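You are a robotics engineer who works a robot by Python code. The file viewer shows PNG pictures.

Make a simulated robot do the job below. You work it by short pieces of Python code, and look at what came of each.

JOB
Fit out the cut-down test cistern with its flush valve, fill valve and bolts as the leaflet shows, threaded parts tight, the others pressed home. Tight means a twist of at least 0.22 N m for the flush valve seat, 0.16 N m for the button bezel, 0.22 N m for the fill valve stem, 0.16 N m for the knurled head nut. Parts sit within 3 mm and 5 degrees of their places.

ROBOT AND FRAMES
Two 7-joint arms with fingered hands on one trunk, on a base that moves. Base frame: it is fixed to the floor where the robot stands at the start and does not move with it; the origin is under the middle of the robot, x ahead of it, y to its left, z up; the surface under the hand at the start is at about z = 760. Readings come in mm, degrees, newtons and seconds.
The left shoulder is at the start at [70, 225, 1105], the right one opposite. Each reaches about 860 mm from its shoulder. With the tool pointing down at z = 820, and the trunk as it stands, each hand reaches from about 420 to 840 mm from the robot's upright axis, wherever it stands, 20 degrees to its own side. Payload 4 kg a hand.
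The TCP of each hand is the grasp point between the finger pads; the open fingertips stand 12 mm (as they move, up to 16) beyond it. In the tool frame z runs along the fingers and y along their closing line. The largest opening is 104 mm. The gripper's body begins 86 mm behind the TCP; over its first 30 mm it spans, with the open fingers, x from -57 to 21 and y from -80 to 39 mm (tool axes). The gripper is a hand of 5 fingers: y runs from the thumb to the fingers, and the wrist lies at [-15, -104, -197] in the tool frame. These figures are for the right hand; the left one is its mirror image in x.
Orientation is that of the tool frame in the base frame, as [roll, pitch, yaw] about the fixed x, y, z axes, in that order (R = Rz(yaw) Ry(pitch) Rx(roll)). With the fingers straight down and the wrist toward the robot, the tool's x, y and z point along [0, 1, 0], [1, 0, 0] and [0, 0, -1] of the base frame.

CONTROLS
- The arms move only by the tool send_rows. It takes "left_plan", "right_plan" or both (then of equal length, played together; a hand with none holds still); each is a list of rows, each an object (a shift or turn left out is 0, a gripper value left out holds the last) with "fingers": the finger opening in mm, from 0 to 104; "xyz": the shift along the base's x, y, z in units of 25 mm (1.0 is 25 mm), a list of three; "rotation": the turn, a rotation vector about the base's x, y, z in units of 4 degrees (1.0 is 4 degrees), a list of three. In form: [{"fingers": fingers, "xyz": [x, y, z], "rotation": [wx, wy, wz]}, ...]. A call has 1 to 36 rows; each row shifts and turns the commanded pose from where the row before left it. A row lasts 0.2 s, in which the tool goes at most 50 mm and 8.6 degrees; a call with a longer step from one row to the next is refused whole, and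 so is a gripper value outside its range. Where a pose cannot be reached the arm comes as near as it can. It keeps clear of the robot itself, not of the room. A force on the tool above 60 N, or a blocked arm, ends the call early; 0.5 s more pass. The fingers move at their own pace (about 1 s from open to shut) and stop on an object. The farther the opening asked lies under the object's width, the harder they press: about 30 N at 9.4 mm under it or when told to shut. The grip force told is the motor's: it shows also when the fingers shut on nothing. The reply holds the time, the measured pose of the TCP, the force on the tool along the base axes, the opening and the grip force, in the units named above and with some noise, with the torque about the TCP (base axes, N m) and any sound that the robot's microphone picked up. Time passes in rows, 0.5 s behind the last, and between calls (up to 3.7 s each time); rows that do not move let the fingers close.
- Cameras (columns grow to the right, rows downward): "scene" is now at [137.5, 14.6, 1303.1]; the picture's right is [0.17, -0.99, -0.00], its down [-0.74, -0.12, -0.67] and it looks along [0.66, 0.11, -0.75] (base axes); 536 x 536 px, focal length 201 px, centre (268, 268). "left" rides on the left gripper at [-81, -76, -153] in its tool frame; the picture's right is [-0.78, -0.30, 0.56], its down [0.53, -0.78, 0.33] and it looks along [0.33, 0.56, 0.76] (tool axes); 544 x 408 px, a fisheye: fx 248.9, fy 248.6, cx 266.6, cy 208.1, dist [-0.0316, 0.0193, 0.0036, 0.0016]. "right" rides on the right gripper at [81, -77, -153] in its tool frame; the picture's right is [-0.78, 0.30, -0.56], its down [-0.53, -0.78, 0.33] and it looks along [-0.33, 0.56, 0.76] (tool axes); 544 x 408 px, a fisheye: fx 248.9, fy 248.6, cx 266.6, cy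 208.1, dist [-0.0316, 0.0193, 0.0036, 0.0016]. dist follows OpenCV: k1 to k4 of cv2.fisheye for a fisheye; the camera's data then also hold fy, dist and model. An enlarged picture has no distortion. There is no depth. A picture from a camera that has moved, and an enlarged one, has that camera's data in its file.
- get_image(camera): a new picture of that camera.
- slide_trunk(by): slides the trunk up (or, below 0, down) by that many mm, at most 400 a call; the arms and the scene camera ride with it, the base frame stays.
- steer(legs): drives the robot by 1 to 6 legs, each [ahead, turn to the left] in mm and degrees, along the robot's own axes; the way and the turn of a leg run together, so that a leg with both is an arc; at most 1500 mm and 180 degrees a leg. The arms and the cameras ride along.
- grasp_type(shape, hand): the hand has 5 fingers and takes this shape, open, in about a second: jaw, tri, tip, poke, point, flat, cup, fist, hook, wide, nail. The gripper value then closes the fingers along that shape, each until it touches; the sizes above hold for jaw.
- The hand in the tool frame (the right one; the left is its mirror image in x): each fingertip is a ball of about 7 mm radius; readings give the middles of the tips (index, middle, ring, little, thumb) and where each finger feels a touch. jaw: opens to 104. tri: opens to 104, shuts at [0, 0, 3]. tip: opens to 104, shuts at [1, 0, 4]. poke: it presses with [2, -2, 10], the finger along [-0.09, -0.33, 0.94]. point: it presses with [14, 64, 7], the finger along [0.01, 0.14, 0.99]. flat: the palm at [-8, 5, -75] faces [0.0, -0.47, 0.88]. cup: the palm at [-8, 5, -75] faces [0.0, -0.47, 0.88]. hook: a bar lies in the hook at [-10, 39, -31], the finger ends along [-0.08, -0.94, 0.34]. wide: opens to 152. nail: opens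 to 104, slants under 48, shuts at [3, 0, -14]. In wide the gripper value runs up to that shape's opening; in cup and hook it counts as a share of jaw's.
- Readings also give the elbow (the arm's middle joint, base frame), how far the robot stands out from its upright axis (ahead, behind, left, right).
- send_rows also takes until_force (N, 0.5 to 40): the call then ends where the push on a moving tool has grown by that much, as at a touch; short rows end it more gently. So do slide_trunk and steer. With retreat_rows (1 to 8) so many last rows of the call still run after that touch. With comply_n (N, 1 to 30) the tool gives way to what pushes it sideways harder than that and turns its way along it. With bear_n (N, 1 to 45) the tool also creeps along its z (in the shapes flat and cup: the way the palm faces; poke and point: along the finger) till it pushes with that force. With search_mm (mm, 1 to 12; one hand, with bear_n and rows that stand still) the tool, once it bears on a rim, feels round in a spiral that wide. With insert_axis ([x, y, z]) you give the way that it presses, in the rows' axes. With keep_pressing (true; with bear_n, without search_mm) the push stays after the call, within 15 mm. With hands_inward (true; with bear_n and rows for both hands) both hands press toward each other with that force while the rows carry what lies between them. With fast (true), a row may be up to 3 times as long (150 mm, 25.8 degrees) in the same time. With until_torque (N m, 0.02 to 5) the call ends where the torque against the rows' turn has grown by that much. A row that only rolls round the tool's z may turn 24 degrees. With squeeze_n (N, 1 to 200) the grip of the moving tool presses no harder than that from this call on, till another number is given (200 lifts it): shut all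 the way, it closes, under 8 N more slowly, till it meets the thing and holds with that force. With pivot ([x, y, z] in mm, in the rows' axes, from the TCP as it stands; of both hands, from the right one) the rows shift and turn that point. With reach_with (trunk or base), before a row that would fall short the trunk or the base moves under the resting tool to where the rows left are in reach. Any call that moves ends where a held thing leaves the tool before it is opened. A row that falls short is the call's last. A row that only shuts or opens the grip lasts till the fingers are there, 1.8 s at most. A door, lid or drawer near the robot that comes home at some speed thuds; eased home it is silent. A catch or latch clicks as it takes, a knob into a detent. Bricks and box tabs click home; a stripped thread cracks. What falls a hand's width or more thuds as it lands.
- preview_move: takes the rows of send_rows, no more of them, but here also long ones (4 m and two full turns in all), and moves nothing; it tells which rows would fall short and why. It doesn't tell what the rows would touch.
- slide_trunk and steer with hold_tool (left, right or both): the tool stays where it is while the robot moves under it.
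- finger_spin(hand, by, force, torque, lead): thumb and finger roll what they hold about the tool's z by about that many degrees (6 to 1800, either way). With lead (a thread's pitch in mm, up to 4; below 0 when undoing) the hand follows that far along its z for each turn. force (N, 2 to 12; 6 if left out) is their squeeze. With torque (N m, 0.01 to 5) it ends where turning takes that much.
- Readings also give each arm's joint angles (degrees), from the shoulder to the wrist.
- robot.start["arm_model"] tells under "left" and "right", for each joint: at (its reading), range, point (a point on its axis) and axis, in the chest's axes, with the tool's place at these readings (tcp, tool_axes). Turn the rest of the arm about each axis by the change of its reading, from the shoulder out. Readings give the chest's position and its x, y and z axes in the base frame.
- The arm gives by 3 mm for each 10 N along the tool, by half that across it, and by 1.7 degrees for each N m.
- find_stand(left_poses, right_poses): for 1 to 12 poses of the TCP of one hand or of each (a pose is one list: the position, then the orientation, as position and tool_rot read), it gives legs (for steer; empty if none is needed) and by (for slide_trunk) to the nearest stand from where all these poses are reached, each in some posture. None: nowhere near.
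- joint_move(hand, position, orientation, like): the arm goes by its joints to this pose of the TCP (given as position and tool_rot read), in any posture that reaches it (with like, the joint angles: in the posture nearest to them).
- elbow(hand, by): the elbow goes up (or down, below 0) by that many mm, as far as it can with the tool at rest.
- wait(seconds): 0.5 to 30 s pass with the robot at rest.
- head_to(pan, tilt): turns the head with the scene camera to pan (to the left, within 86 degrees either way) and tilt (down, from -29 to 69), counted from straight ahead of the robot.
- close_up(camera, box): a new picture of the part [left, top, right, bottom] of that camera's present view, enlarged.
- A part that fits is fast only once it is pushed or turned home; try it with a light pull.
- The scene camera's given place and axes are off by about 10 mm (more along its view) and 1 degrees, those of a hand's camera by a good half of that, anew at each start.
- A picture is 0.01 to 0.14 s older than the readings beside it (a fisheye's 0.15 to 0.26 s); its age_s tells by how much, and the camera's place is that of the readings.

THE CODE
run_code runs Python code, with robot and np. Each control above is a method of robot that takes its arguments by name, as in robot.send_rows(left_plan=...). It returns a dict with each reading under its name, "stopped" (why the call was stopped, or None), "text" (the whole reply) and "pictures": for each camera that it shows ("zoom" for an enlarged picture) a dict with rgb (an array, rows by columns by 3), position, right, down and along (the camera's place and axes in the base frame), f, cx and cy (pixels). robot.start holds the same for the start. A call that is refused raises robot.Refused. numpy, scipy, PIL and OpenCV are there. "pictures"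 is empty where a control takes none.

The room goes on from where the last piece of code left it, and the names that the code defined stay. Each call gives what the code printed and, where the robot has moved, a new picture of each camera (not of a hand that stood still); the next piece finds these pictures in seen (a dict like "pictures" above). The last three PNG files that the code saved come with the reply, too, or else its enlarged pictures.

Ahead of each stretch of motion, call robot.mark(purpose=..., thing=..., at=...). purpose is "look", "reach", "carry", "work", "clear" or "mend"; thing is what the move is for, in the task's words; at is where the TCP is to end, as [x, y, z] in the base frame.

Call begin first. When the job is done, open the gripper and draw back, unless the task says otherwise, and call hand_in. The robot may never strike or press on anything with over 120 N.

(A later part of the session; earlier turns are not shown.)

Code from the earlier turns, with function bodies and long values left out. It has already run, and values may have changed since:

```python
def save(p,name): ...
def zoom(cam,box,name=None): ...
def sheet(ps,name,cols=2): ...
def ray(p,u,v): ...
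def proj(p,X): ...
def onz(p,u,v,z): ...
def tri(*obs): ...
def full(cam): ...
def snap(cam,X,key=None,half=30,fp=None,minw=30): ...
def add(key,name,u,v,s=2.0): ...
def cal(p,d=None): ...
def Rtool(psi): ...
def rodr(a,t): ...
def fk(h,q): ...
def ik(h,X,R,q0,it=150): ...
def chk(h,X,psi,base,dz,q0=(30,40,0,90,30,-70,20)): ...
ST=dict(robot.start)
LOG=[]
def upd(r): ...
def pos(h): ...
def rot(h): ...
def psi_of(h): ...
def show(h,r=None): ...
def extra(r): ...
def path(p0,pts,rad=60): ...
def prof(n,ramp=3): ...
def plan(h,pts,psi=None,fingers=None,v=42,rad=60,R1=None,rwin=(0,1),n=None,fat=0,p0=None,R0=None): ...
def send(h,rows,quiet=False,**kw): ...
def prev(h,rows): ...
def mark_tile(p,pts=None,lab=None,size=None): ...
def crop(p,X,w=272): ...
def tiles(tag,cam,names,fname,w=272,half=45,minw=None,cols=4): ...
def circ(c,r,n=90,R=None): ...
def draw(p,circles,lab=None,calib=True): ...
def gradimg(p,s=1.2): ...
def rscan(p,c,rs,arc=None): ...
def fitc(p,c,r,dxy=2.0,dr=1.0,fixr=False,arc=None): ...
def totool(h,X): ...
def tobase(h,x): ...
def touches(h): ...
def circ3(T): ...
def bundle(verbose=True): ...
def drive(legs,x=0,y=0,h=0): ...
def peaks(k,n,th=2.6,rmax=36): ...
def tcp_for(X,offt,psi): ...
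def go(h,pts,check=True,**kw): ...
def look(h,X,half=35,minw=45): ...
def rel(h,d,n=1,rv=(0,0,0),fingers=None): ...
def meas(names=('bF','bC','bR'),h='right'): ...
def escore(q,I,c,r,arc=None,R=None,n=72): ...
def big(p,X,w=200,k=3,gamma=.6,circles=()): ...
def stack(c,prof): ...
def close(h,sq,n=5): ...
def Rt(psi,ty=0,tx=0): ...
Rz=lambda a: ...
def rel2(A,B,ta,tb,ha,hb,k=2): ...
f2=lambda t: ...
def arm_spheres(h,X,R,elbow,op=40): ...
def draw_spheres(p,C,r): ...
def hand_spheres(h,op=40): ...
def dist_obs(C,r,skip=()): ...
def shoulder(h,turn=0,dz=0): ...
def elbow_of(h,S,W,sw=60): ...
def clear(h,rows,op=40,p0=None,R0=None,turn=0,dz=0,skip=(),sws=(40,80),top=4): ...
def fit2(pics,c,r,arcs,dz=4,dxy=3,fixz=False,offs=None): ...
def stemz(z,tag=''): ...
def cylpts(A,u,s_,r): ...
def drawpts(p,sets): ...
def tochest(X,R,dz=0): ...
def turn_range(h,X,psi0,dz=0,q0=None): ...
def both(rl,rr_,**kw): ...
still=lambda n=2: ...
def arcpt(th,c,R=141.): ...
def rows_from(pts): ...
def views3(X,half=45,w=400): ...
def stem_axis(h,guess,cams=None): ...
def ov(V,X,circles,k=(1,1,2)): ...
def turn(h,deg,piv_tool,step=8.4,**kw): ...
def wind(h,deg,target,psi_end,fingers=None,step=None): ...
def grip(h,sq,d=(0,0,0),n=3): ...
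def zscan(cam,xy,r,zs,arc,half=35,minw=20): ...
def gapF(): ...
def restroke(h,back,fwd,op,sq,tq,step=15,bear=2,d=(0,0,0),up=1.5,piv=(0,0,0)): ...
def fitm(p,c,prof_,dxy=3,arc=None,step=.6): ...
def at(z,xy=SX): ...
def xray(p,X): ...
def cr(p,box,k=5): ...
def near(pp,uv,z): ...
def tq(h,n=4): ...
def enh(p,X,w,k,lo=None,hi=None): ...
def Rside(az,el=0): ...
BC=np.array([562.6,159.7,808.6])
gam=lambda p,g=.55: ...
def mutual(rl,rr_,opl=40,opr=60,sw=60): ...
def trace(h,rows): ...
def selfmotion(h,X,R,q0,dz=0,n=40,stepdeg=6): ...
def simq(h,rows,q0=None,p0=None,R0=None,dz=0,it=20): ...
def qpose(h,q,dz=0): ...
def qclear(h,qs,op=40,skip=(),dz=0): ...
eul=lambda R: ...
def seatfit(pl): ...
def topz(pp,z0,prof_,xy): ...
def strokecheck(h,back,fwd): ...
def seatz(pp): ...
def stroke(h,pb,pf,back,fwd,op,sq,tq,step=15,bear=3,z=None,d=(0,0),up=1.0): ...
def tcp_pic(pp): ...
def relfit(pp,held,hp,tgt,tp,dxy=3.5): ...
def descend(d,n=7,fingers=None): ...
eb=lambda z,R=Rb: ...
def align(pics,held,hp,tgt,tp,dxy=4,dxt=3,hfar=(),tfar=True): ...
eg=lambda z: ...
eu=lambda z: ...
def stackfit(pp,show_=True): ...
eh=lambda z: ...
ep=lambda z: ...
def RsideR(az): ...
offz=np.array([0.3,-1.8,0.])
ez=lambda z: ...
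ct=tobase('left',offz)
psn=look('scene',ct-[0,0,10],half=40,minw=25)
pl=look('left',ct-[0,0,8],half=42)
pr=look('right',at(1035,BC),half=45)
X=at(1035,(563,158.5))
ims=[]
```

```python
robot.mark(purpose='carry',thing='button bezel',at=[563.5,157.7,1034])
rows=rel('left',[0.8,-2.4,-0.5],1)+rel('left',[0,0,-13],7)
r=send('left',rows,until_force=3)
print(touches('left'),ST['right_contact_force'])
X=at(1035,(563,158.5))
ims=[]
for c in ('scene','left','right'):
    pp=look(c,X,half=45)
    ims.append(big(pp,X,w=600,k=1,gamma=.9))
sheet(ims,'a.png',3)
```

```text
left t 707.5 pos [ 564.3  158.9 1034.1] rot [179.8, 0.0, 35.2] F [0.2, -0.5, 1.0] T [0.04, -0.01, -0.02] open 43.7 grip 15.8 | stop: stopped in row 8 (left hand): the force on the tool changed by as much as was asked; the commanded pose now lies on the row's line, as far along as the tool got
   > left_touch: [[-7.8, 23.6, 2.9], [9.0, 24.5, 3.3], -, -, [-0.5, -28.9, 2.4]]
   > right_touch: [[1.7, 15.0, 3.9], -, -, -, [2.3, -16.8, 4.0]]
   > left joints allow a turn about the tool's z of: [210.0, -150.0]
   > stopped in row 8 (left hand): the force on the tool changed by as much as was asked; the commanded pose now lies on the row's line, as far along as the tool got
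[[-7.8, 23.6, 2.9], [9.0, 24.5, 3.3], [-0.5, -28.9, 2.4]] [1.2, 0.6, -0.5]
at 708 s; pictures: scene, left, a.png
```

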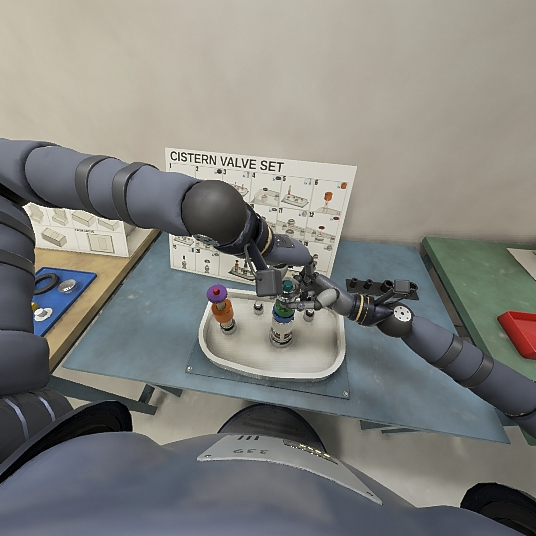

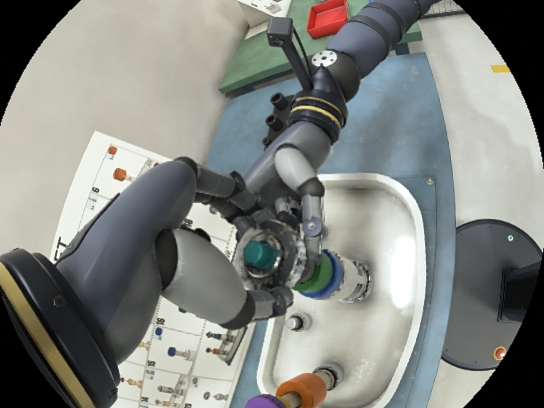

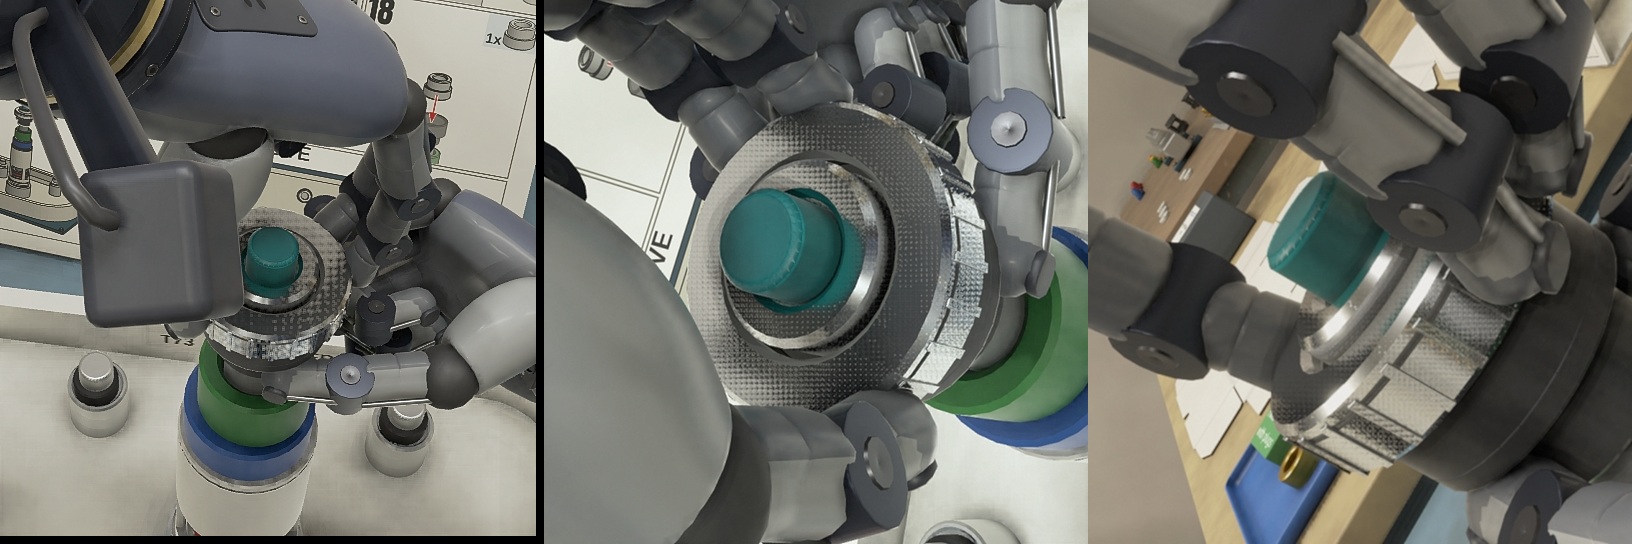

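```python
r_=rel('left',[0,0,0],10,rv=(0,0,-130))
mutual(r_,still(10),opl=50,opr=35)
s=simq('left',r_,it=14)
for t in s: print(t[0].round(0),round(t[1],1),t[2].round(0))
print(robot.preview_move(left_plan=r_)['text'])
print(qclear('left',[t[0] for t in s],op=56,skip=('seat',))[:3])
```

```text
hand to hand (7, 9, [22, 24])
[107.  41. -94. 132.  87. -53.  30.] 0.0 [ 525.  572. 1244.]
[104.  41. -93. 128.  98. -52.   8.] 0.0 [ 526.  574. 1233.]
[101.  40. -90. 123. 108. -55. -12.] 0.0 [ 533.  569. 1220.]
[ 98.  38. -87. 118. 117. -60. -30.] 0.0 [ 543.  558. 1208.]
[ 96.  35. -85. 113. 122. -68. -44.] 0.0 [ 554.  542. 1198.]
[ 94.  31. -84. 108. 127. -75. -57.] 0.0 [ 565.  523. 1192.]
[ 93.  27. -83. 103. 129. -83. -68.] 0.0 [ 575.  501. 1188.]
[ 93.  23. -82.  99. 131. -91. -78.] 0.0 [ 583.  479. 1186.]
[ 93.  18. -82.  96. 131. -98. -88.] 0.0 [ 590.  456. 1186.]
[  93.   15.  -82.   93.  130. -105.  -97.] 0.0 [ 595.  434. 1186.]
every row is in reach
left fingertips at the last pose, as now bent (base frame): [[536.0, 169.0, 1030.0], [534.0, 151.0, 1030.0], [566.0, 132.0, 1099.0], [565.0, 120.0, 1104.0], [596.0, 155.0, 1031.0]]
[('cup', (4, 0, 22)), ('housing', (11, 0, 22)), ('pin2', (19, 2, 22))]
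at 708 s; pictures: scene
```

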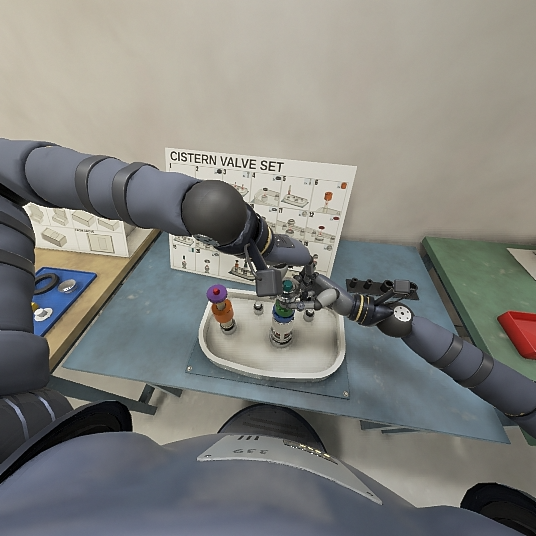

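```python
robot.mark(purpose='work',thing='button bezel',at=[563.5,158,1033])
r=turn('left',130,(0.3,-1.8,0),step=8.4,bear_n=3.5,until_torque=0.15)
print(touches('left'),'right F',ST['right_contact_force'],ST['right_torque'],touches('right'))
X=at(1030,(563,158.5))
ims=[]
for c in ('scene','left','right'):
    pp=look(c,X,half=45)
    ims.append(big(pp,X,w=600,k=1,gamma=.9))
sheet(ims,'a.png',3)
```

```text
left t 711.1 pos [ 561.6  158.8 1033.7] rot [179.9, -0.2, -94.7] F [-0.9, -0.5, 2.4] T [-0.04, -0.02, 0.03] open 44.8 grip 16.6 | stop: None
   > left_touch: [[-7.1, 22.9, 4.2], [8.3, 23.9, 4.6], -, -, [-0.2, -29.3, 3.2]]
   > right_touch: [[0.9, 14.9, 2.5], -, -, -, [2.7, -17.4, 4.3]]
   > left joints allow a turn about the tool's z of: [90.0, -280.0]
   turned 129.9 dz -0.4 q [88.8, 14.5, -77.8, 94.5, 127.6, -107.9, -94.1]
[[-7.1, 22.9, 4.2], [8.3, 23.9, 4.6], [-0.2, -29.3, 3.2]] right F [0.7, 1.7, -0.7] [0.03, -0.01, -0.04] [[0.9, 14.9, 2.5], [2.7, -17.4, 4.3]]
at 711 s; pictures: scene, left, a.png
```

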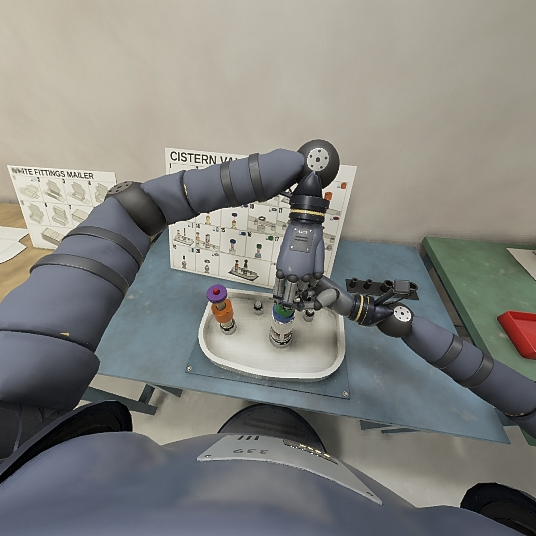

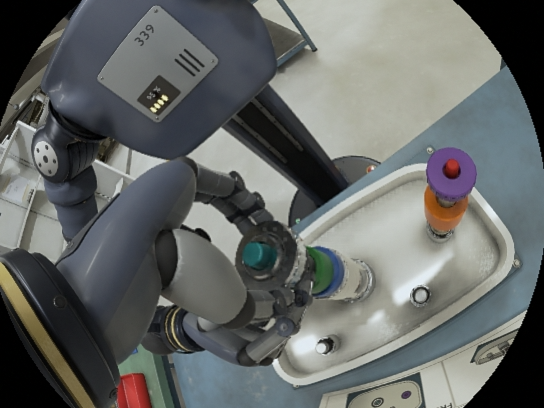

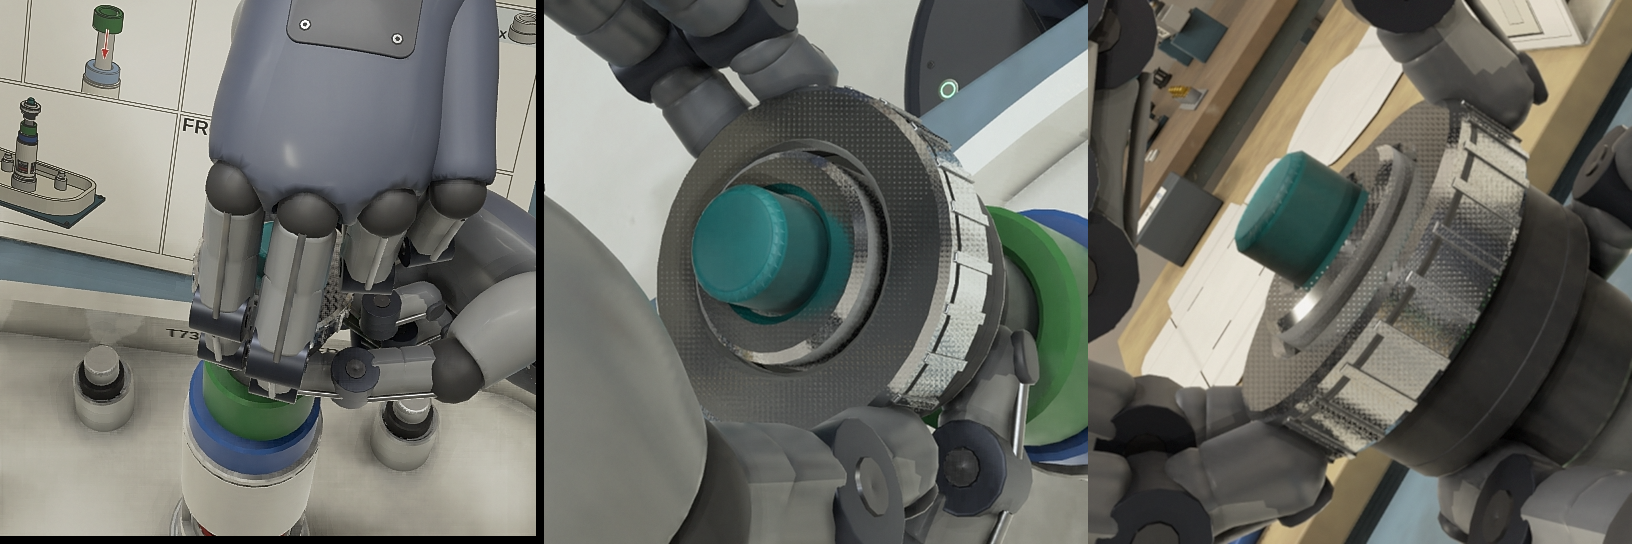

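```python
RB=[]
def rshot():
    pp=zoom('right',RBOX);RB.append(pp);return pp
fp=cal(full('right'));c=proj(fp,at(1028,(563,158.5)))[0];RBOX=[c[0]-55,c[1]-55,c[0]+55,c[1]+55];rshot()
r_=rel('left',[0,0,0],9,rv=(0,0,190))+rel('left',[0,0,0],14,rv=(0,0,-190))
mutual(r_,still(23),opl=60,opr=35)
s=simq('left',r_,it=14)
for t in s[::2]: print(t[0].round(0),round(t[1],1),t[2].round(0))
print(robot.preview_move(left_plan=r_)['text'])
print(qclear('left',[t[0] for t in s],op=60,skip=('seat',))[:3])
```

```text
hand to hand (6, 7, [26, 24])
[ 89.  21. -77.  99. 128. -96. -79.] 0.0 [ 587.  468. 1166.]
[ 91.  34. -79. 113. 119. -72. -43.] 0.0 [ 557.  538. 1176.]
[100.  41. -88. 129.  94. -56.  12.] 0.0 [ 529.  574. 1215.]
[108.  34. -92. 138.  70. -72.  75.] 0.0 [ 544.  537. 1255.]
[112.  17. -93. 134.  76. -98. 122.] 0.0 [ 570.  447. 1287.]
[109.  28. -92. 138.  69. -83.  93.] 0.0 [ 556.  507. 1267.]
[106.  38. -91. 137.  74. -65.  58.] 0.0 [ 536.  556. 1242.]
[102.  41. -90. 130.  92. -55.  16.] 0.0 [ 528.  574. 1223.]
[ 96.  39. -85. 120. 113. -60. -24.] 0.0 [ 541.  561. 1200.]
[ 92.  32. -82. 109. 124. -75. -53.] 0.0 [ 563.  526. 1184.]
[ 91.  23. -80. 100. 129. -91. -76.] 0.0 [ 583.  481. 1178.]
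[  91.   15.  -80.   94.  129. -106.  -96.] 0.0 [ 595.  434. 1178.]
every row is in reach
left fingertips at the last pose, as now bent (base frame): [[534.0, 170.0, 1028.0], [533.0, 154.0, 1028.0], [564.0, 135.0, 1097.0], [563.0, 123.0, 1102.0], [594.0, 158.0, 1029.0]]
[('cup', (6, 22, 22)), ('housing', (12, 0, 22)), ('pin2', (19, 0, 22))]
at 711 s; pictures: scene, 1674_zoom.png
```

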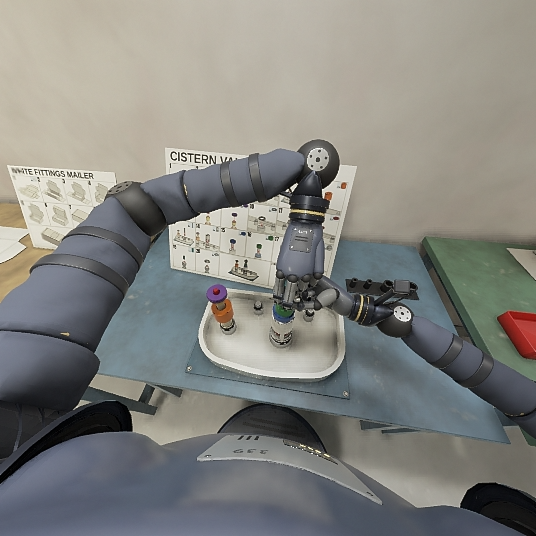

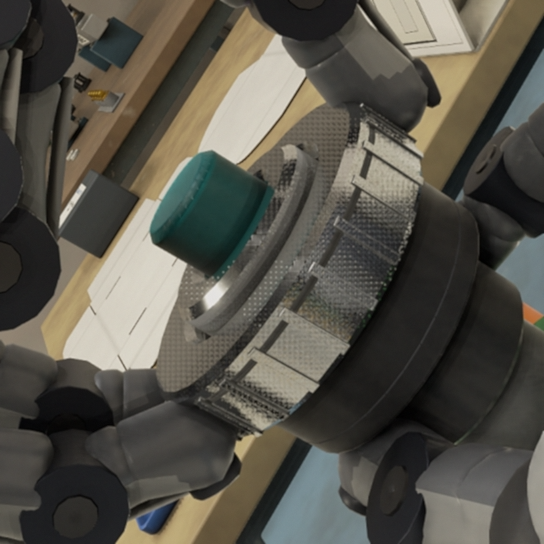

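```python
robot.mark(purpose='work',thing='button bezel',at=[562,158.5,1032.5])
r=stroke('left',(0.3,-2.2,0),(0.3,-2.2,0),190,190,60,16,0.14,step=14,bear=3,z=1033.6)
print('right F',ST['right_contact_force'],ST['right_torque'],touches('right'))
p=rshot();sheet([RB[-2],RB[-1]],'a.png',2)
```

```text
wound back: pos [ 567.4  160.3 1032.4] psi 5.4 F [0.4, 0.0, 0.1] touch None None elbow [560.7, 449.9, 1302.5]
   grip 16.2 open 45.6 F [-0.14, -0.13, 0.5] [[-8.2, 24.8, 4.1], [7.8, 24.0, 3.9], [-0.9, -29.6, 3.6]]
left t 719.4 pos [ 560.4  158.5 1030.7] rot [179.6, -0.4, -94.9] F [-0.4, -0.3, 3.8] T [0.03, 0.05, 0.01] open 44.8 grip 16.4 | stop: None
   > left_touch: [[-8.3, 24.4, 4.2], [7.3, 23.6, 3.3], -, -, [1.4, -28.5, 2.5]]
   > right_touch: [[0.5, 14.9, 2.9], -, -, -, [1.6, -17.0, 3.9]]
   > left joints allow a turn about the tool's z of: [90.0, -250.0]
   turned 190.1 dz -0.1 q [88.2, 14.5, -77.7, 94.3, 127.5, -107.9, -94.4]
right F [1.0, 0.4, -1.0] [0.01, 0.0, -0.05] [[0.5, 14.9, 2.9], [1.6, -17.0, 3.9]]
at 719 s; pictures: scene, a.png
```

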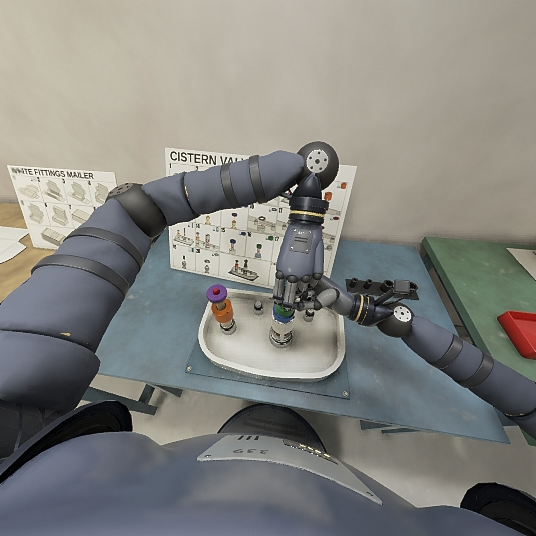

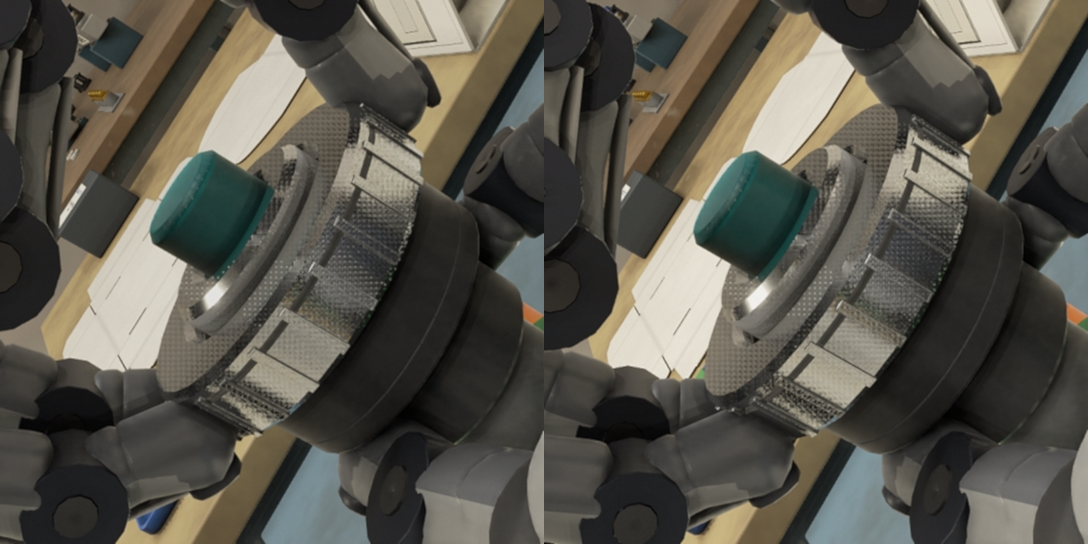

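```python
robot.mark(purpose='work',thing='button bezel',at=[561,158.5,1031])
r=stroke('left',(0.3,-2.0,0),(0.3,-2.0,0),190,190,60,16,0.12,step=12,bear=3,z=1033.0)
print('right F',ST['right_contact_force'],ST['right_torque'],touches('right'))
p=rshot();sheet([RB[-3],RB[-1]],'a.png',2)
```

```text
wound back: pos [ 565.   159.  1034.8] psi 5.4 F [-0.9, 0.3, 0.3] touch None None elbow [561.6, 449.9, 1300.7]
   grip 16.8 open 45.0 F [-0.35, 0.03, 0.08] [[-8.0, 24.3, 4.1], [8.4, 24.2, 3.7], [-0.2, -29.8, 2.4]]
left t 728.5 pos [ 560.7  158.7 1032.3] rot [179.9, -0.5, -95.2] F [0.3, -1.1, 3.6] T [-0.01, 0.0, -0.01] open 43.8 grip 15.8 | stop: None
   > left_touch: [[-8.3, 23.4, 3.9], [6.9, 23.0, 3.6], -, -, [0.5, -30.7, 2.6]]
   > right_touch: [[0.2, 15.4, 3.1], -, -, -, [1.5, -17.0, 3.1]]
   > left joints allow a turn about the tool's z of: [90.0, -280.0]
   turned 190.5 dz -2.6 q [88.1, 14.2, -76.8, 94.3, 127.4, -108.6, -94.0]
right F [-0.5, -0.3, 1.3] [0.01, -0.03, -0.01] [[0.2, 15.4, 3.1], [1.5, -17.0, 3.1]]
at 728 s; pictures: scene, a.png
```

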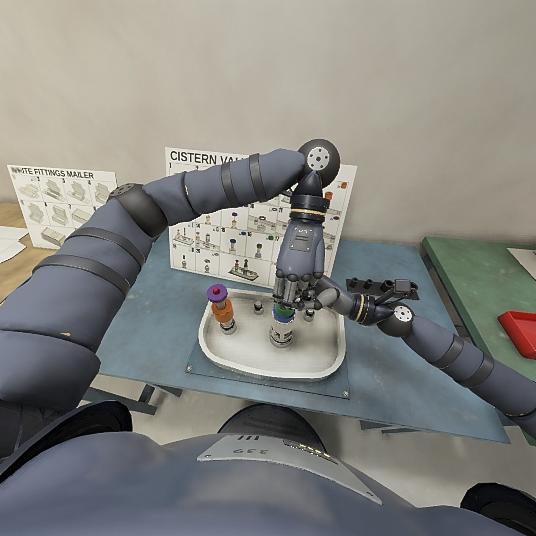

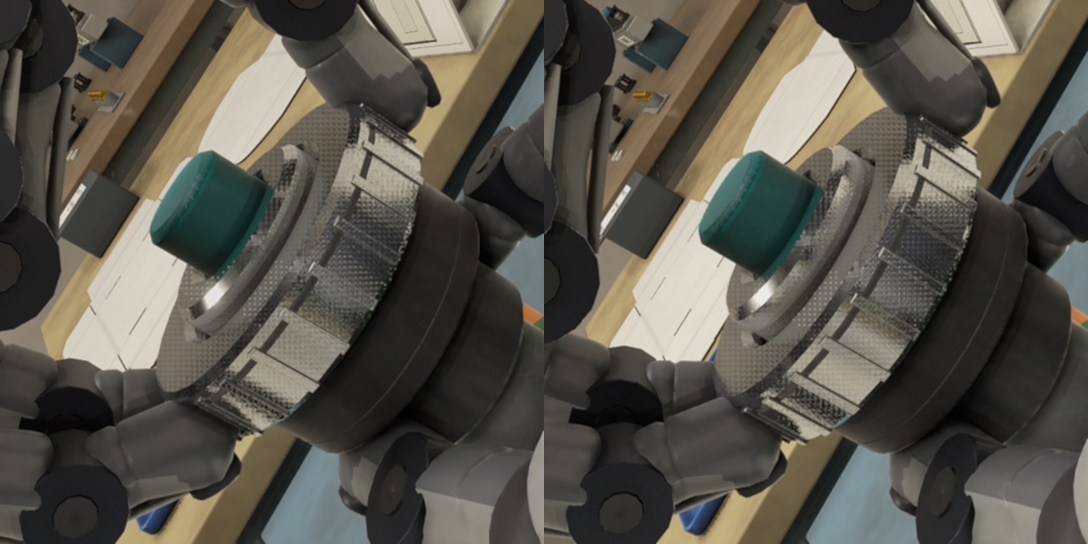

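```python
print(ST['time'],pos('left'),psi_of('left'))
robot.mark(purpose='work',thing='button bezel',at=[561,158.5,1030.5])
r=stroke('left',(0.3,-2.0,0),(0.3,-2.0,0),190,190,60,16,0.12,step=10,bear=3,z=1032.0)
print('right F',ST['right_contact_force'],ST['right_torque'],touches('right'))
p=rshot();sheet([RB[-2],RB[-1]],'a.png',2)
```

```text
728.5 [ 560.7  158.7 1032.3] 174.79912734556416
   wound back: pos [ 567.6  157.5 1032.5] psi 5.1 F [0.6, -0.2, -0.7] touch None None elbow [566.5, 449.3, 1299.9]
   grip 15.4 open 44.9 F [0.38, -0.28, 0.08] [[-7.3, 22.0, 4.7], [8.9, 22.8, 4.3], [-0.3, -30.9, 3.5]]
left t 737.6 pos [ 561.8  159.2 1032.1] rot [179.9, -0.4, -94.6] F [-2.9, 0.3, 2.8] T [0.03, 0.08, 0.02] open 42.5 grip 15.5 | stop: None
   > left_touch: [[-6.1, 21.8, 3.9], [7.7, 23.5, 3.8], -, -, [1.7, -31.5, 3.9]]
   > right_touch: [[1.5, 15.3, 2.8], -, -, -, [-0.5, -16.0, 3.5]]
   > left joints allow a turn about the tool's z of: [80.0, -280.0]
   turned 189.6 dz 0.0 q [87.8, 14.4, -76.9, 94.5, 127.0, -108.3, -93.6]
right F [2.3, 0.0, 1.5] [-0.03, 0.08, -0.05] [[1.5, 15.3, 2.8], [-0.5, -16.0, 3.5]]
at 738 s; pictures: scene, a.png
```

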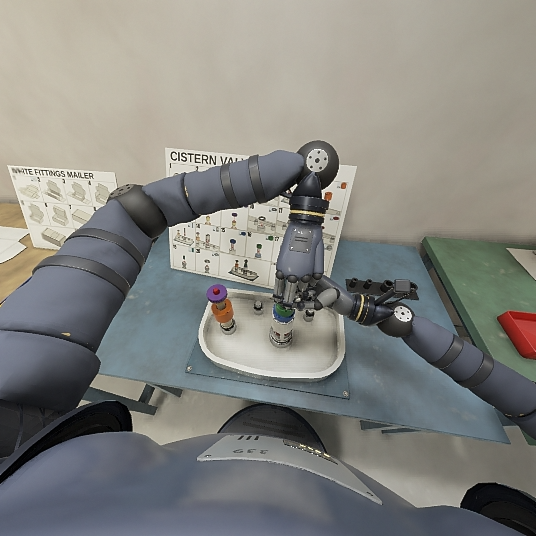

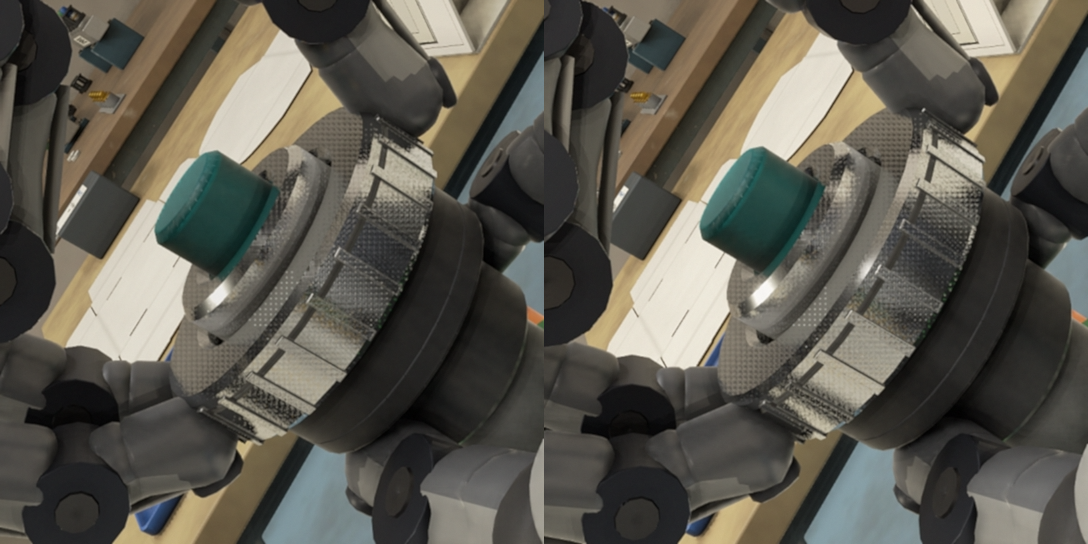

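```python
robot.mark(purpose='work',thing='button bezel',at=[560.5,158.5,1030])
r=stroke('left',(0.3,-2.5,0),(0.3,-2.5,0),190,190,60,16,0.11,step=8.4,bear=3,z=1031.3,d=(-1.0,0))
print('right F',ST['right_contact_force'],ST['right_torque'],touches('right'))
p=rshot();sheet([RB[-2],RB[-1]],'a.png',2)
```

```text
wound back: pos [ 566.9  157.  1030.8] psi 4.8 F [-0.5, 0.2, 0.0] touch None None elbow [568.0, 451.2, 1289.2]
   grip 15.9 open 45.3 F [0.28, 0.04, -0.15] [[-8.3, 22.0, 4.1], [7.4, 22.3, 4.3], [-0.2, -30.9, 3.1]]
left t 748.2 pos [ 561.   158.6 1029.2] rot [179.5, -0.4, -94.6] F [-2.9, 0.5, 3.7] T [0.03, 0.06, 0.03] open 43.8 grip 15.9 | stop: None
   > left_touch: [[-8.3, 21.7, 3.9], [7.6, 22.2, 3.6], -, -, [-0.4, -31.1, 2.4]]
   > right_touch: [[-0.7, 15.0, 3.2], -, -, -, [1.1, -16.9, 2.6]]
   > left joints allow a turn about the tool's z of: [90.0, -250.0]
   turned 189.5 dz -1.7 q [87.2, 14.4, -76.9, 94.5, 126.8, -108.3, -93.8]
right F [2.5, 0.5, 1.0] [0.03, -0.08, 0.01] [[-0.7, 15.0, 3.2], [1.1, -16.9, 2.6]]
at 748 s; pictures: scene, a.png
```

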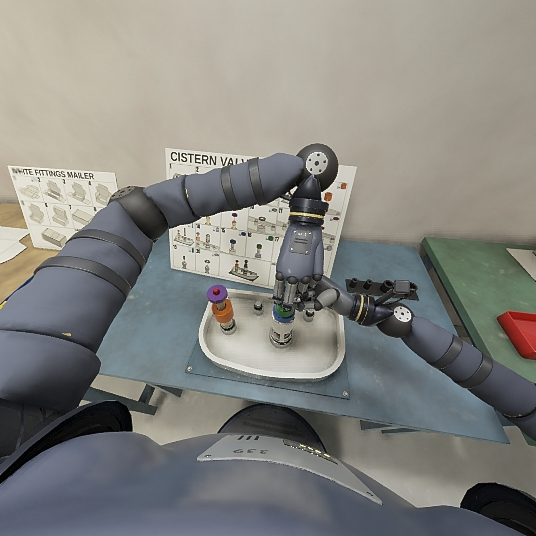

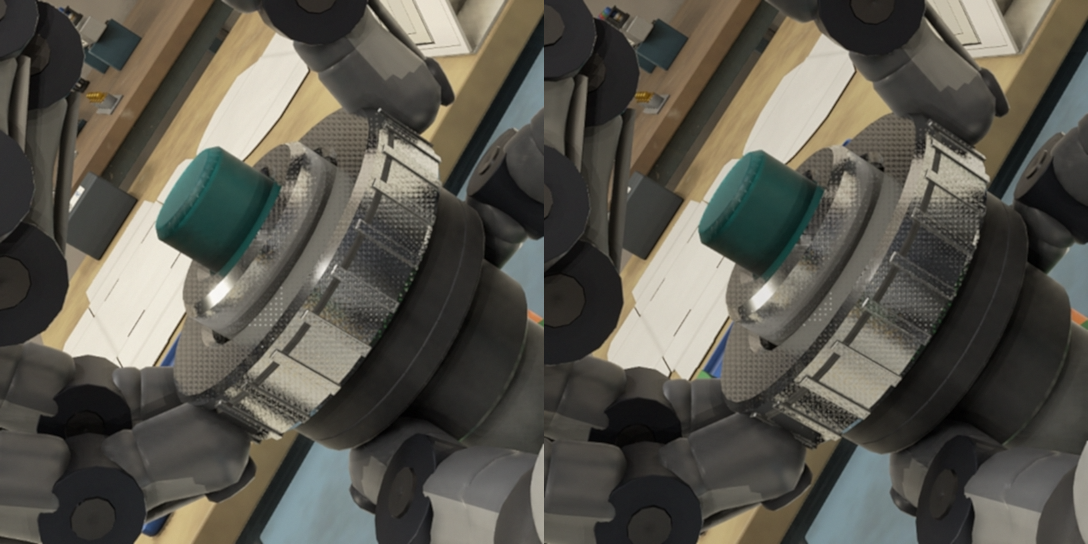

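```python
robot.mark(purpose='work',thing='button bezel',at=[560,158.5,1029.5])
r=stroke('left',(0.3,-2.6,0),(0.2,-3.5,0),190,190,60,16,0.10,step=6,bear=3,z=1030.6)
print('right F',ST['right_contact_force'],ST['right_torque'],touches('right'))
p=rshot();sheet([RB[-2],RB[-1]],'a.png',2)
```

```text
wound back: pos [ 567.3  157.8 1033.1] psi 5.0 F [0.3, 0.4, 0.5] touch [None, None, None, None, [1.9, -31.5, 2.6]] None elbow [569.9, 449.1, 1289.8]
   grip 16.0 open 46.7 F [0.7, 0.16, 0.16] [[-7.5, 21.0, 3.9], [7.5, 21.2, 3.9], [0.5, -32.0, 2.2]]
left t 759.8 pos [ 558.4  159.7 1028. ] rot [179.3, -0.6, -85.5] F [-0.6, 2.2, 0.7] T [0.01, 0.01, 0.02] open 42.1 grip 15.8 | stop: stopped in row 32 (left hand): the torque grew by the amount asked; the commanded pose is now the measured one
   > left_touch: [[-7.8, 20.7, 4.4], [8.2, 20.9, 5.1], -, -, [1.3, -31.8, 3.6]]
   > right_touch: [[-0.5, 14.7, 2.2], -, -, -, [-0.1, -17.0, 2.7]]
   > left joints allow a turn about the tool's z of: [100.0, -240.0]
   > stopped in row 32 (left hand): the torque grew by the amount asked; the commanded pose is now the measured one
   turned 180.5 dz -1.0 q [86.6, 17.1, -76.3, 96.5, 126.9, -103.4, -86.7]
right F [0.6, -1.6, 1.3] [-0.05, 0.04, -0.04] [[-0.5, 14.7, 2.2], [-0.1, -17.0, 2.7]]
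at 760 s; pictures: scene, left, a.png
```

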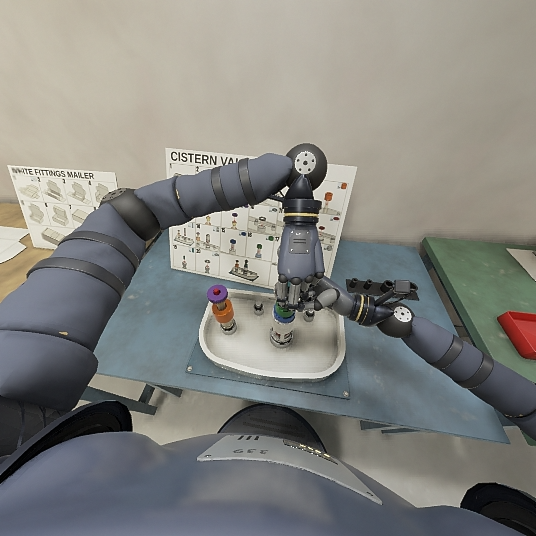

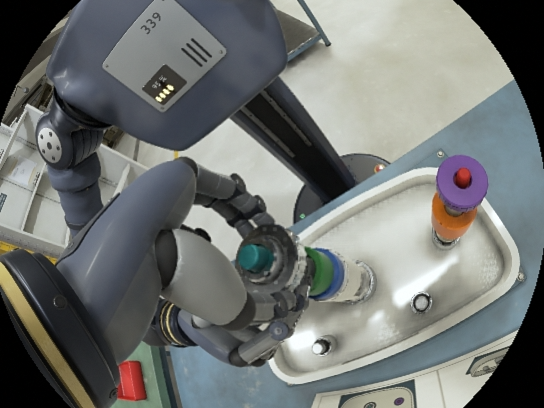

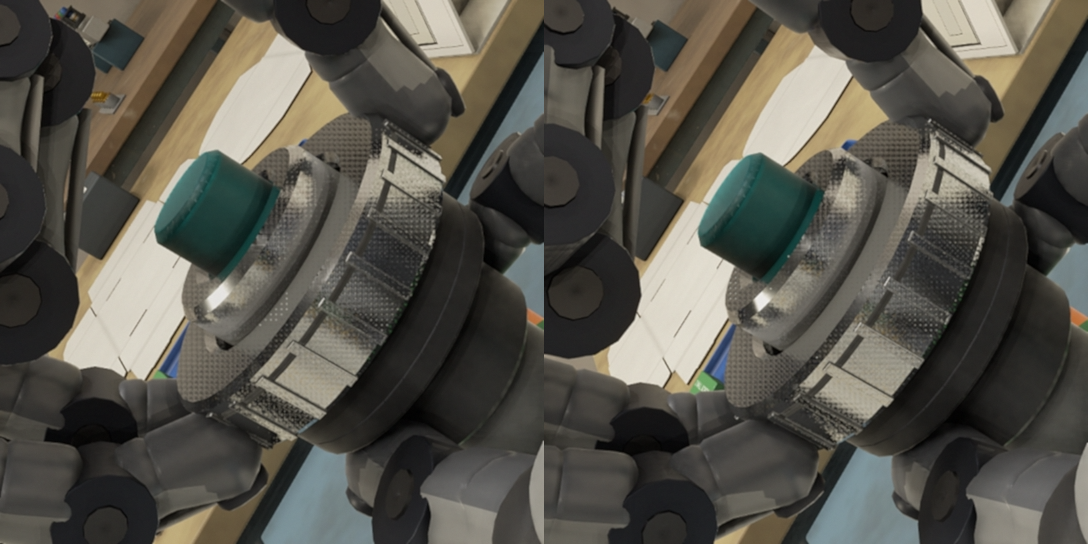

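```python
robot.mark(purpose='work',thing='button bezel',at=[558.5,159.5,1028])
r=turn('left',6,(0.2,-4.5,0),step=1.5,until_torque=0.2)
r=upd(robot.wait(0.5));print(ST['left_torque'],ST['right_torque'],ST['left_contact_force'],ST['right_contact_force'],psi_of('left'));extra(r)
```

```text
left t 761.0 pos [ 559.5  159.  1028.9] rot [179.5, -0.5, -91.0] F [-1.1, 0.0, 0.5] T [0.01, -0.02, 0.19] open 42.1 grip 15.6 | stop: None
   > left_touch: [[-7.3, 20.8, 4.4], [8.3, 21.0, 4.3], -, -, [-0.2, -31.8, 2.6]]
   > right_touch: [[0.3, 14.9, 3.4], -, -, -, [-0.1, -16.9, 3.4]]
   > left joints allow a turn about the tool's z of: [90.0, -280.0]
   turned 5.5 dz 0.9 q [90.1, 16.2, -80.2, 95.5, 129.2, -103.9, -92.7]
Traceback (most recent call last):
  File "code285", line 3, in <module>
    r=upd(robot.wait(0.5));print(ST['left_torque'],ST['right_torque'],ST['left_contact_force'],ST['right_contact_force'],psi_of('left'));extra(r)
          ~~~~~~~~~~^^^^^
TypeError: Robot.__getattr__.<locals>.call() takes 0 positional arguments but 1 was given
at 761 s; pictures: scene, left
```

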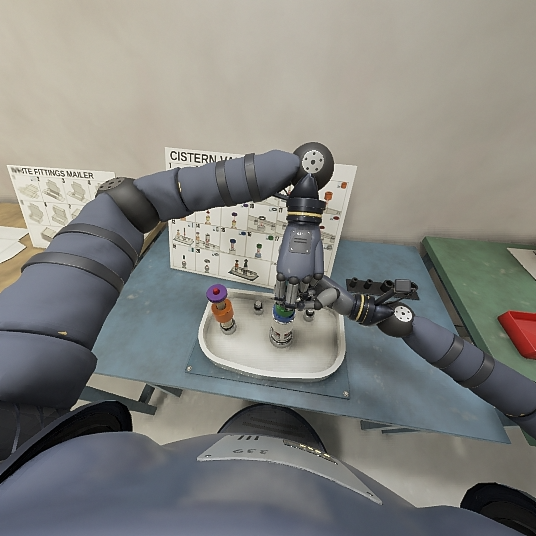

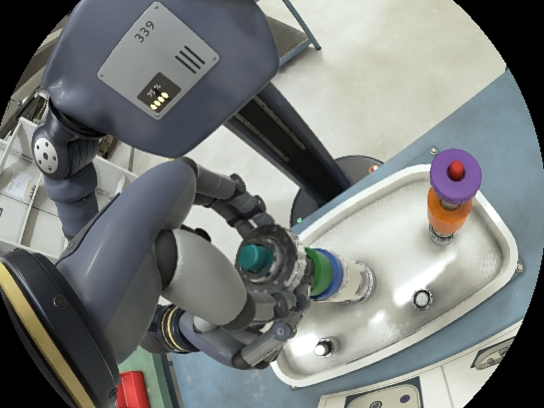

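```python
def rd(n=2):
    L=[]
    for i in range(n):
        r=upd(robot.wait(seconds=0.5));L.append([ST['left_torque'][2],ST['right_torque'][2]])
        print(ST['left_torque'],ST['right_torque'],ST['left_contact_force'],ST['right_contact_force'],round(psi_of('left'),1),[l for l in r['text'].split('\n') if 'heard' in l or 'mean' in l])
    print(np.mean(L,0))
rd(2)
```

```text
[0.02, -0.01, 0.18] [0.01, 0.0, -0.17] [-0.5, 0.5, 1.1] [1.0, -0.2, 2.2] 179.0 ['left_mean force: [-1.14, -0.04, 1.33]', 'right_mean force: [1.44, 0.07, 1.6]']
[-0.01, 0.01, 0.15] [-0.01, 0.01, -0.19] [-1.0, 0.6, 1.0] [1.4, 0.6, 2.3] 179.0 ['left_mean force: [-0.95, 0.12, 1.31]', 'right_mean force: [2.09, 0.37, 1.99]']
[ 0.16 -0.18]
at 762 s; pictures: scene
```

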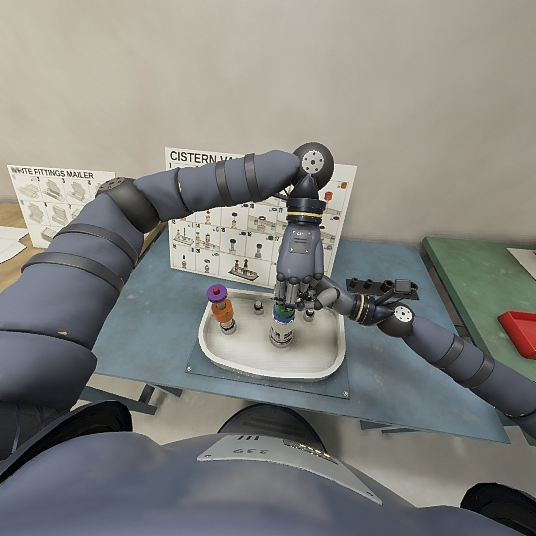

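```python
r=turn('left',3,(0.2,-4.5,0),step=1.0)
rd(2)
```

```text
left t 762.7 pos [ 559.3  158.6 1029.1] rot [179.5, -0.5, -93.6] F [-0.6, 0.9, 0.5] T [-0.03, 0.0, 0.17] open 42.2 grip 15.3 | stop: None
   > left_touch: [[-6.7, 21.3, 3.6], [7.8, 21.2, 5.1], -, -, [-0.1, -32.0, 2.9]]
   > right_touch: [[0.0, 14.0, 3.4], -, -, -, [0.1, -17.2, 2.8]]
   > left joints allow a turn about the tool's z of: [90.0, -280.0]
   turned 2.6 dz 0.2 q [90.0, 15.2, -80.0, 95.0, 129.0, -105.3, -94.4]
[0.0, -0.02, 0.24] [0.1, -0.01, -0.18] [-1.5, 1.0, -0.3] [2.1, -1.5, 2.4] 176.1 ['left_mean force: [-1.09, 1.48, 0.53]', 'right_mean force: [1.53, -1.16, 1.23]']
[0.02, 0.01, 0.21] [0.05, -0.01, -0.15] [-1.3, 1.3, 0.2] [2.3, -0.9, 0.5] 176.3 ['left_mean force: [-1.33, 1.15, 0.04]', 'right_mean force: [1.86, -1.14, 1.36]']
[ 0.22 -0.16]
at 764 s; pictures: scene
```

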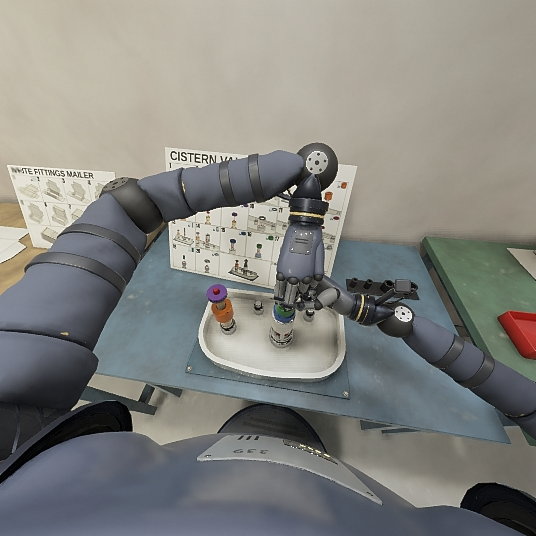

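```python
r=send('right',[{'fingers':0}]*2,squeeze_n=22)
r=turn('left',4,(0.2,-4.5,0),step=1.0)
rd(3)
```

```text
right t 764.5 pos [566.  155.9 996.3] rot [-96.5, -89.7, 31.0] F [2.4, -0.7, -0.9] T [-0.09, 0.3, -0.17] open 27.2 grip 21.8 | stop: None
   > left_mean force: [-2.25, 0.83, 1.74]
   > left_touch: [[-7.1, 21.6, 4.1], [7.1, 22.3, 5.1], -, -, [0.6, -31.9, 2.8]]
   > right_mean force: [1.78, -1.58, 0.37]
   > right_touch: [[6.7, 14.1, 3.0], -, -, -, [2.5, -18.7, 3.6]]
   > right joints allow a turn about the tool's z of: [180.0, -190.0]
left t 765.7 pos [ 559.4  159.1 1030.5] rot [179.8, -0.6, -97.8] F [-1.1, 1.4, 1.8] T [-0.01, 0.06, 0.19] open 42.2 grip 16.3 | stop: None
   > left_touch: [[-7.4, 20.7, 4.1], [8.0, 21.4, 5.0], -, -, [0.9, -31.9, 3.3]]
   > right_touch: [[3.5, 14.5, 4.3], -, -, -, [1.9, -17.9, 2.8]]
   > left joints allow a turn about the tool's z of: [80.0, -290.0]
   > heard: pop
   turned 4.1 dz 0.7 q [92.3, 14.6, -83.3, 94.6, 129.9, -105.2, -99.4]
[0.04, -0.07, 0.21] [-0.02, 0.16, -0.24] [-2.4, -0.5, 5.7] [3.6, 0.9, 0.9] 172.1 ['left_mean force: [-3.06, -0.35, 5.26]', 'right_mean force: [3.14, 0.69, -1.1]']
[0.0, -0.02, 0.14] [-0.07, 0.11, -0.13] [-3.1, 0.3, 6.6] [1.3, -1.4, -1.8] 172.2 ['left_mean force: [-1.72, 1.13, 3.77]', 'right_mean force: [1.33, -0.85, -0.41]', 'heard: snap']
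[0.01, 0.1, 0.14] [0.09, -0.25, -0.1] [0.0, 1.2, 2.0] [0.1, -0.8, 0.3] 172.2 ['left_mean force: [0.17, 1.55, 2.38]', 'right_mean force: [0.76, -0.93, 0.14]']
[ 0.16 -0.16]
at 768 s; pictures: scene, right, left
```

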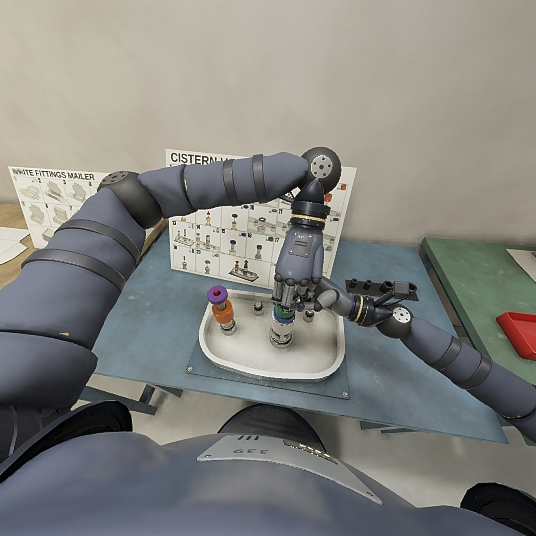

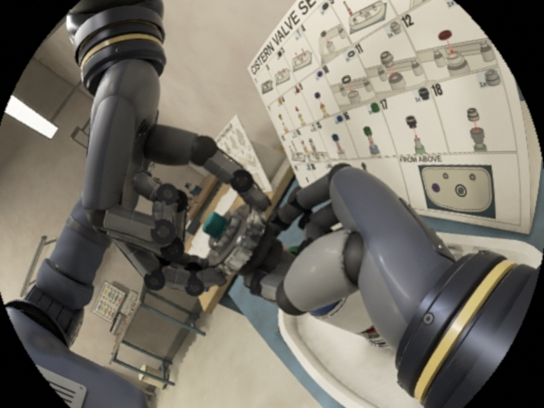

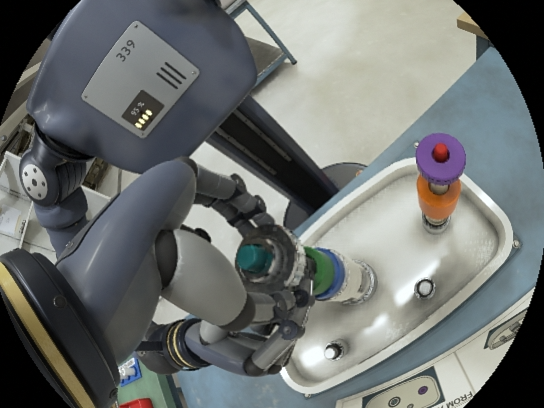

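```python
for L in LOG:
    if L.get('time',0)>640 and 'heard' in L.get('text',''):
        print(L['time'],[l for l in L['text'].split('\n') if 'heard' in l])
for L in LOG[-9:]:
    print(L['time'],L['right_position'],L['right_tool_rot'],L['right_torque'],L['right_opening'],L['right_finger_force'],L.get('right_touch'),'L',L['left_position'],L['left_torque'])
print(rot('right').round(2))
X=at(1005,(563,158.5))
ims=[]
for c in ('scene','left','right'):
    pp=look(c,X,half=50)
    ims.append(big(pp,X,w=600,k=1,gamma=.7))
sheet(ims,'a.png',3)
```

```text
653.2 ['heard: snap']
703.6 ['heard: pop']
765.7 ['heard: pop']
766.8 ['heard: snap']
762.0 [565.1, 155.5, 1000.2] [150.2, -89.8, 144.4] [-0.01, 0.01, -0.19] 26.7 16.9 [[0.3, 15.8, 2.5], None, None, None, [0.4, -16.5, 3.0]] L [559.3, 159.3, 1028.9] [-0.01, 0.01, 0.15]
762.7 [565.4, 155.2, 1000.2] [150.2, -89.8, 144.4] [0.02, -0.02, -0.19] 27.1 15.8 [[0.0, 14.0, 3.4], None, None, None, [0.1, -17.2, 2.8]] L [559.3, 158.6, 1029.1] [-0.03, 0.0, 0.17]
763.2 [565.4, 155.3, 1000.2] [150.2, -89.8, 144.4] [0.1, -0.01, -0.18] 27.1 16.0 [[0.5, 13.9, 2.2], None, None, None, [-0.2, -17.2, 3.1]] L [559.3, 158.4, 1027.8] [0.0, -0.02, 0.24]
763.7 [565.4, 155.3, 1000.2] [150.2, -89.8, 144.4] [0.05, -0.01, -0.15] 27.1 16.1 [[-0.5, 14.1, 2.6], None, None, None, [0.3, -18.2, 2.7]] L [559.3, 158.4, 1027.8] [0.02, 0.01, 0.21]
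764.5 [566.0, 155.9, 996.3] [-96.5, -89.7, 31.0] [-0.09, 0.3, -0.17] 27.2 21.8 [[6.7, 14.1, 3.0], None, None, None, [2.5, -18.7, 3.6]] L [558.4, 157.4, 1029.8] [-0.01, -0.02, 0.17]
765.7 [567.4, 156.4, 999.2] [-154.6, -89.9, 89.1] [-0.03, -0.05, -0.17] 25.3 22.4 [[3.5, 14.5, 4.3], None, None, None, [1.9, -17.9, 2.8]] L [559.4, 159.1, 1030.5] [-0.01, 0.06, 0.19]
766.2 [567.7, 156.6, 996.9] [-72.5, -89.7, 7.0] [-0.02, 0.16, -0.24] 27.8 21.4 [[10.9, 14.3, 3.2], None, None, None, [5.3, -17.4, 3.4]] L [559.1, 157.0, 1031.0] [0.04, -0.07, 0.21]
766.8 [567.2, 156.6, 996.8] [172.5, -89.9, 122.1] [-0.07, 0.11, -0.13] 26.7 22.0 [[8.0, 13.8, 4.0], None, None, None, [4.9, -16.7, 3.6]] L [558.2, 159.9, 1030.7] [0.0, -0.02, 0.14]
767.6 [566.4, 155.7, 999.3] [89.0, -89.7, -154.3] [0.09, -0.25, -0.1] 23.8 22.0 [[0.2, 13.2, 4.0], None, None, None, [1.7, -18.1, 3.5]] L [559.3, 160.8, 1029.5] [0.01, 0.1, 0.14]
[[-0.    0.91 -0.42]
 [-0.    0.42  0.91]
 [ 1.    0.01  0.  ]]
at 768 s; pictures: a.png
```

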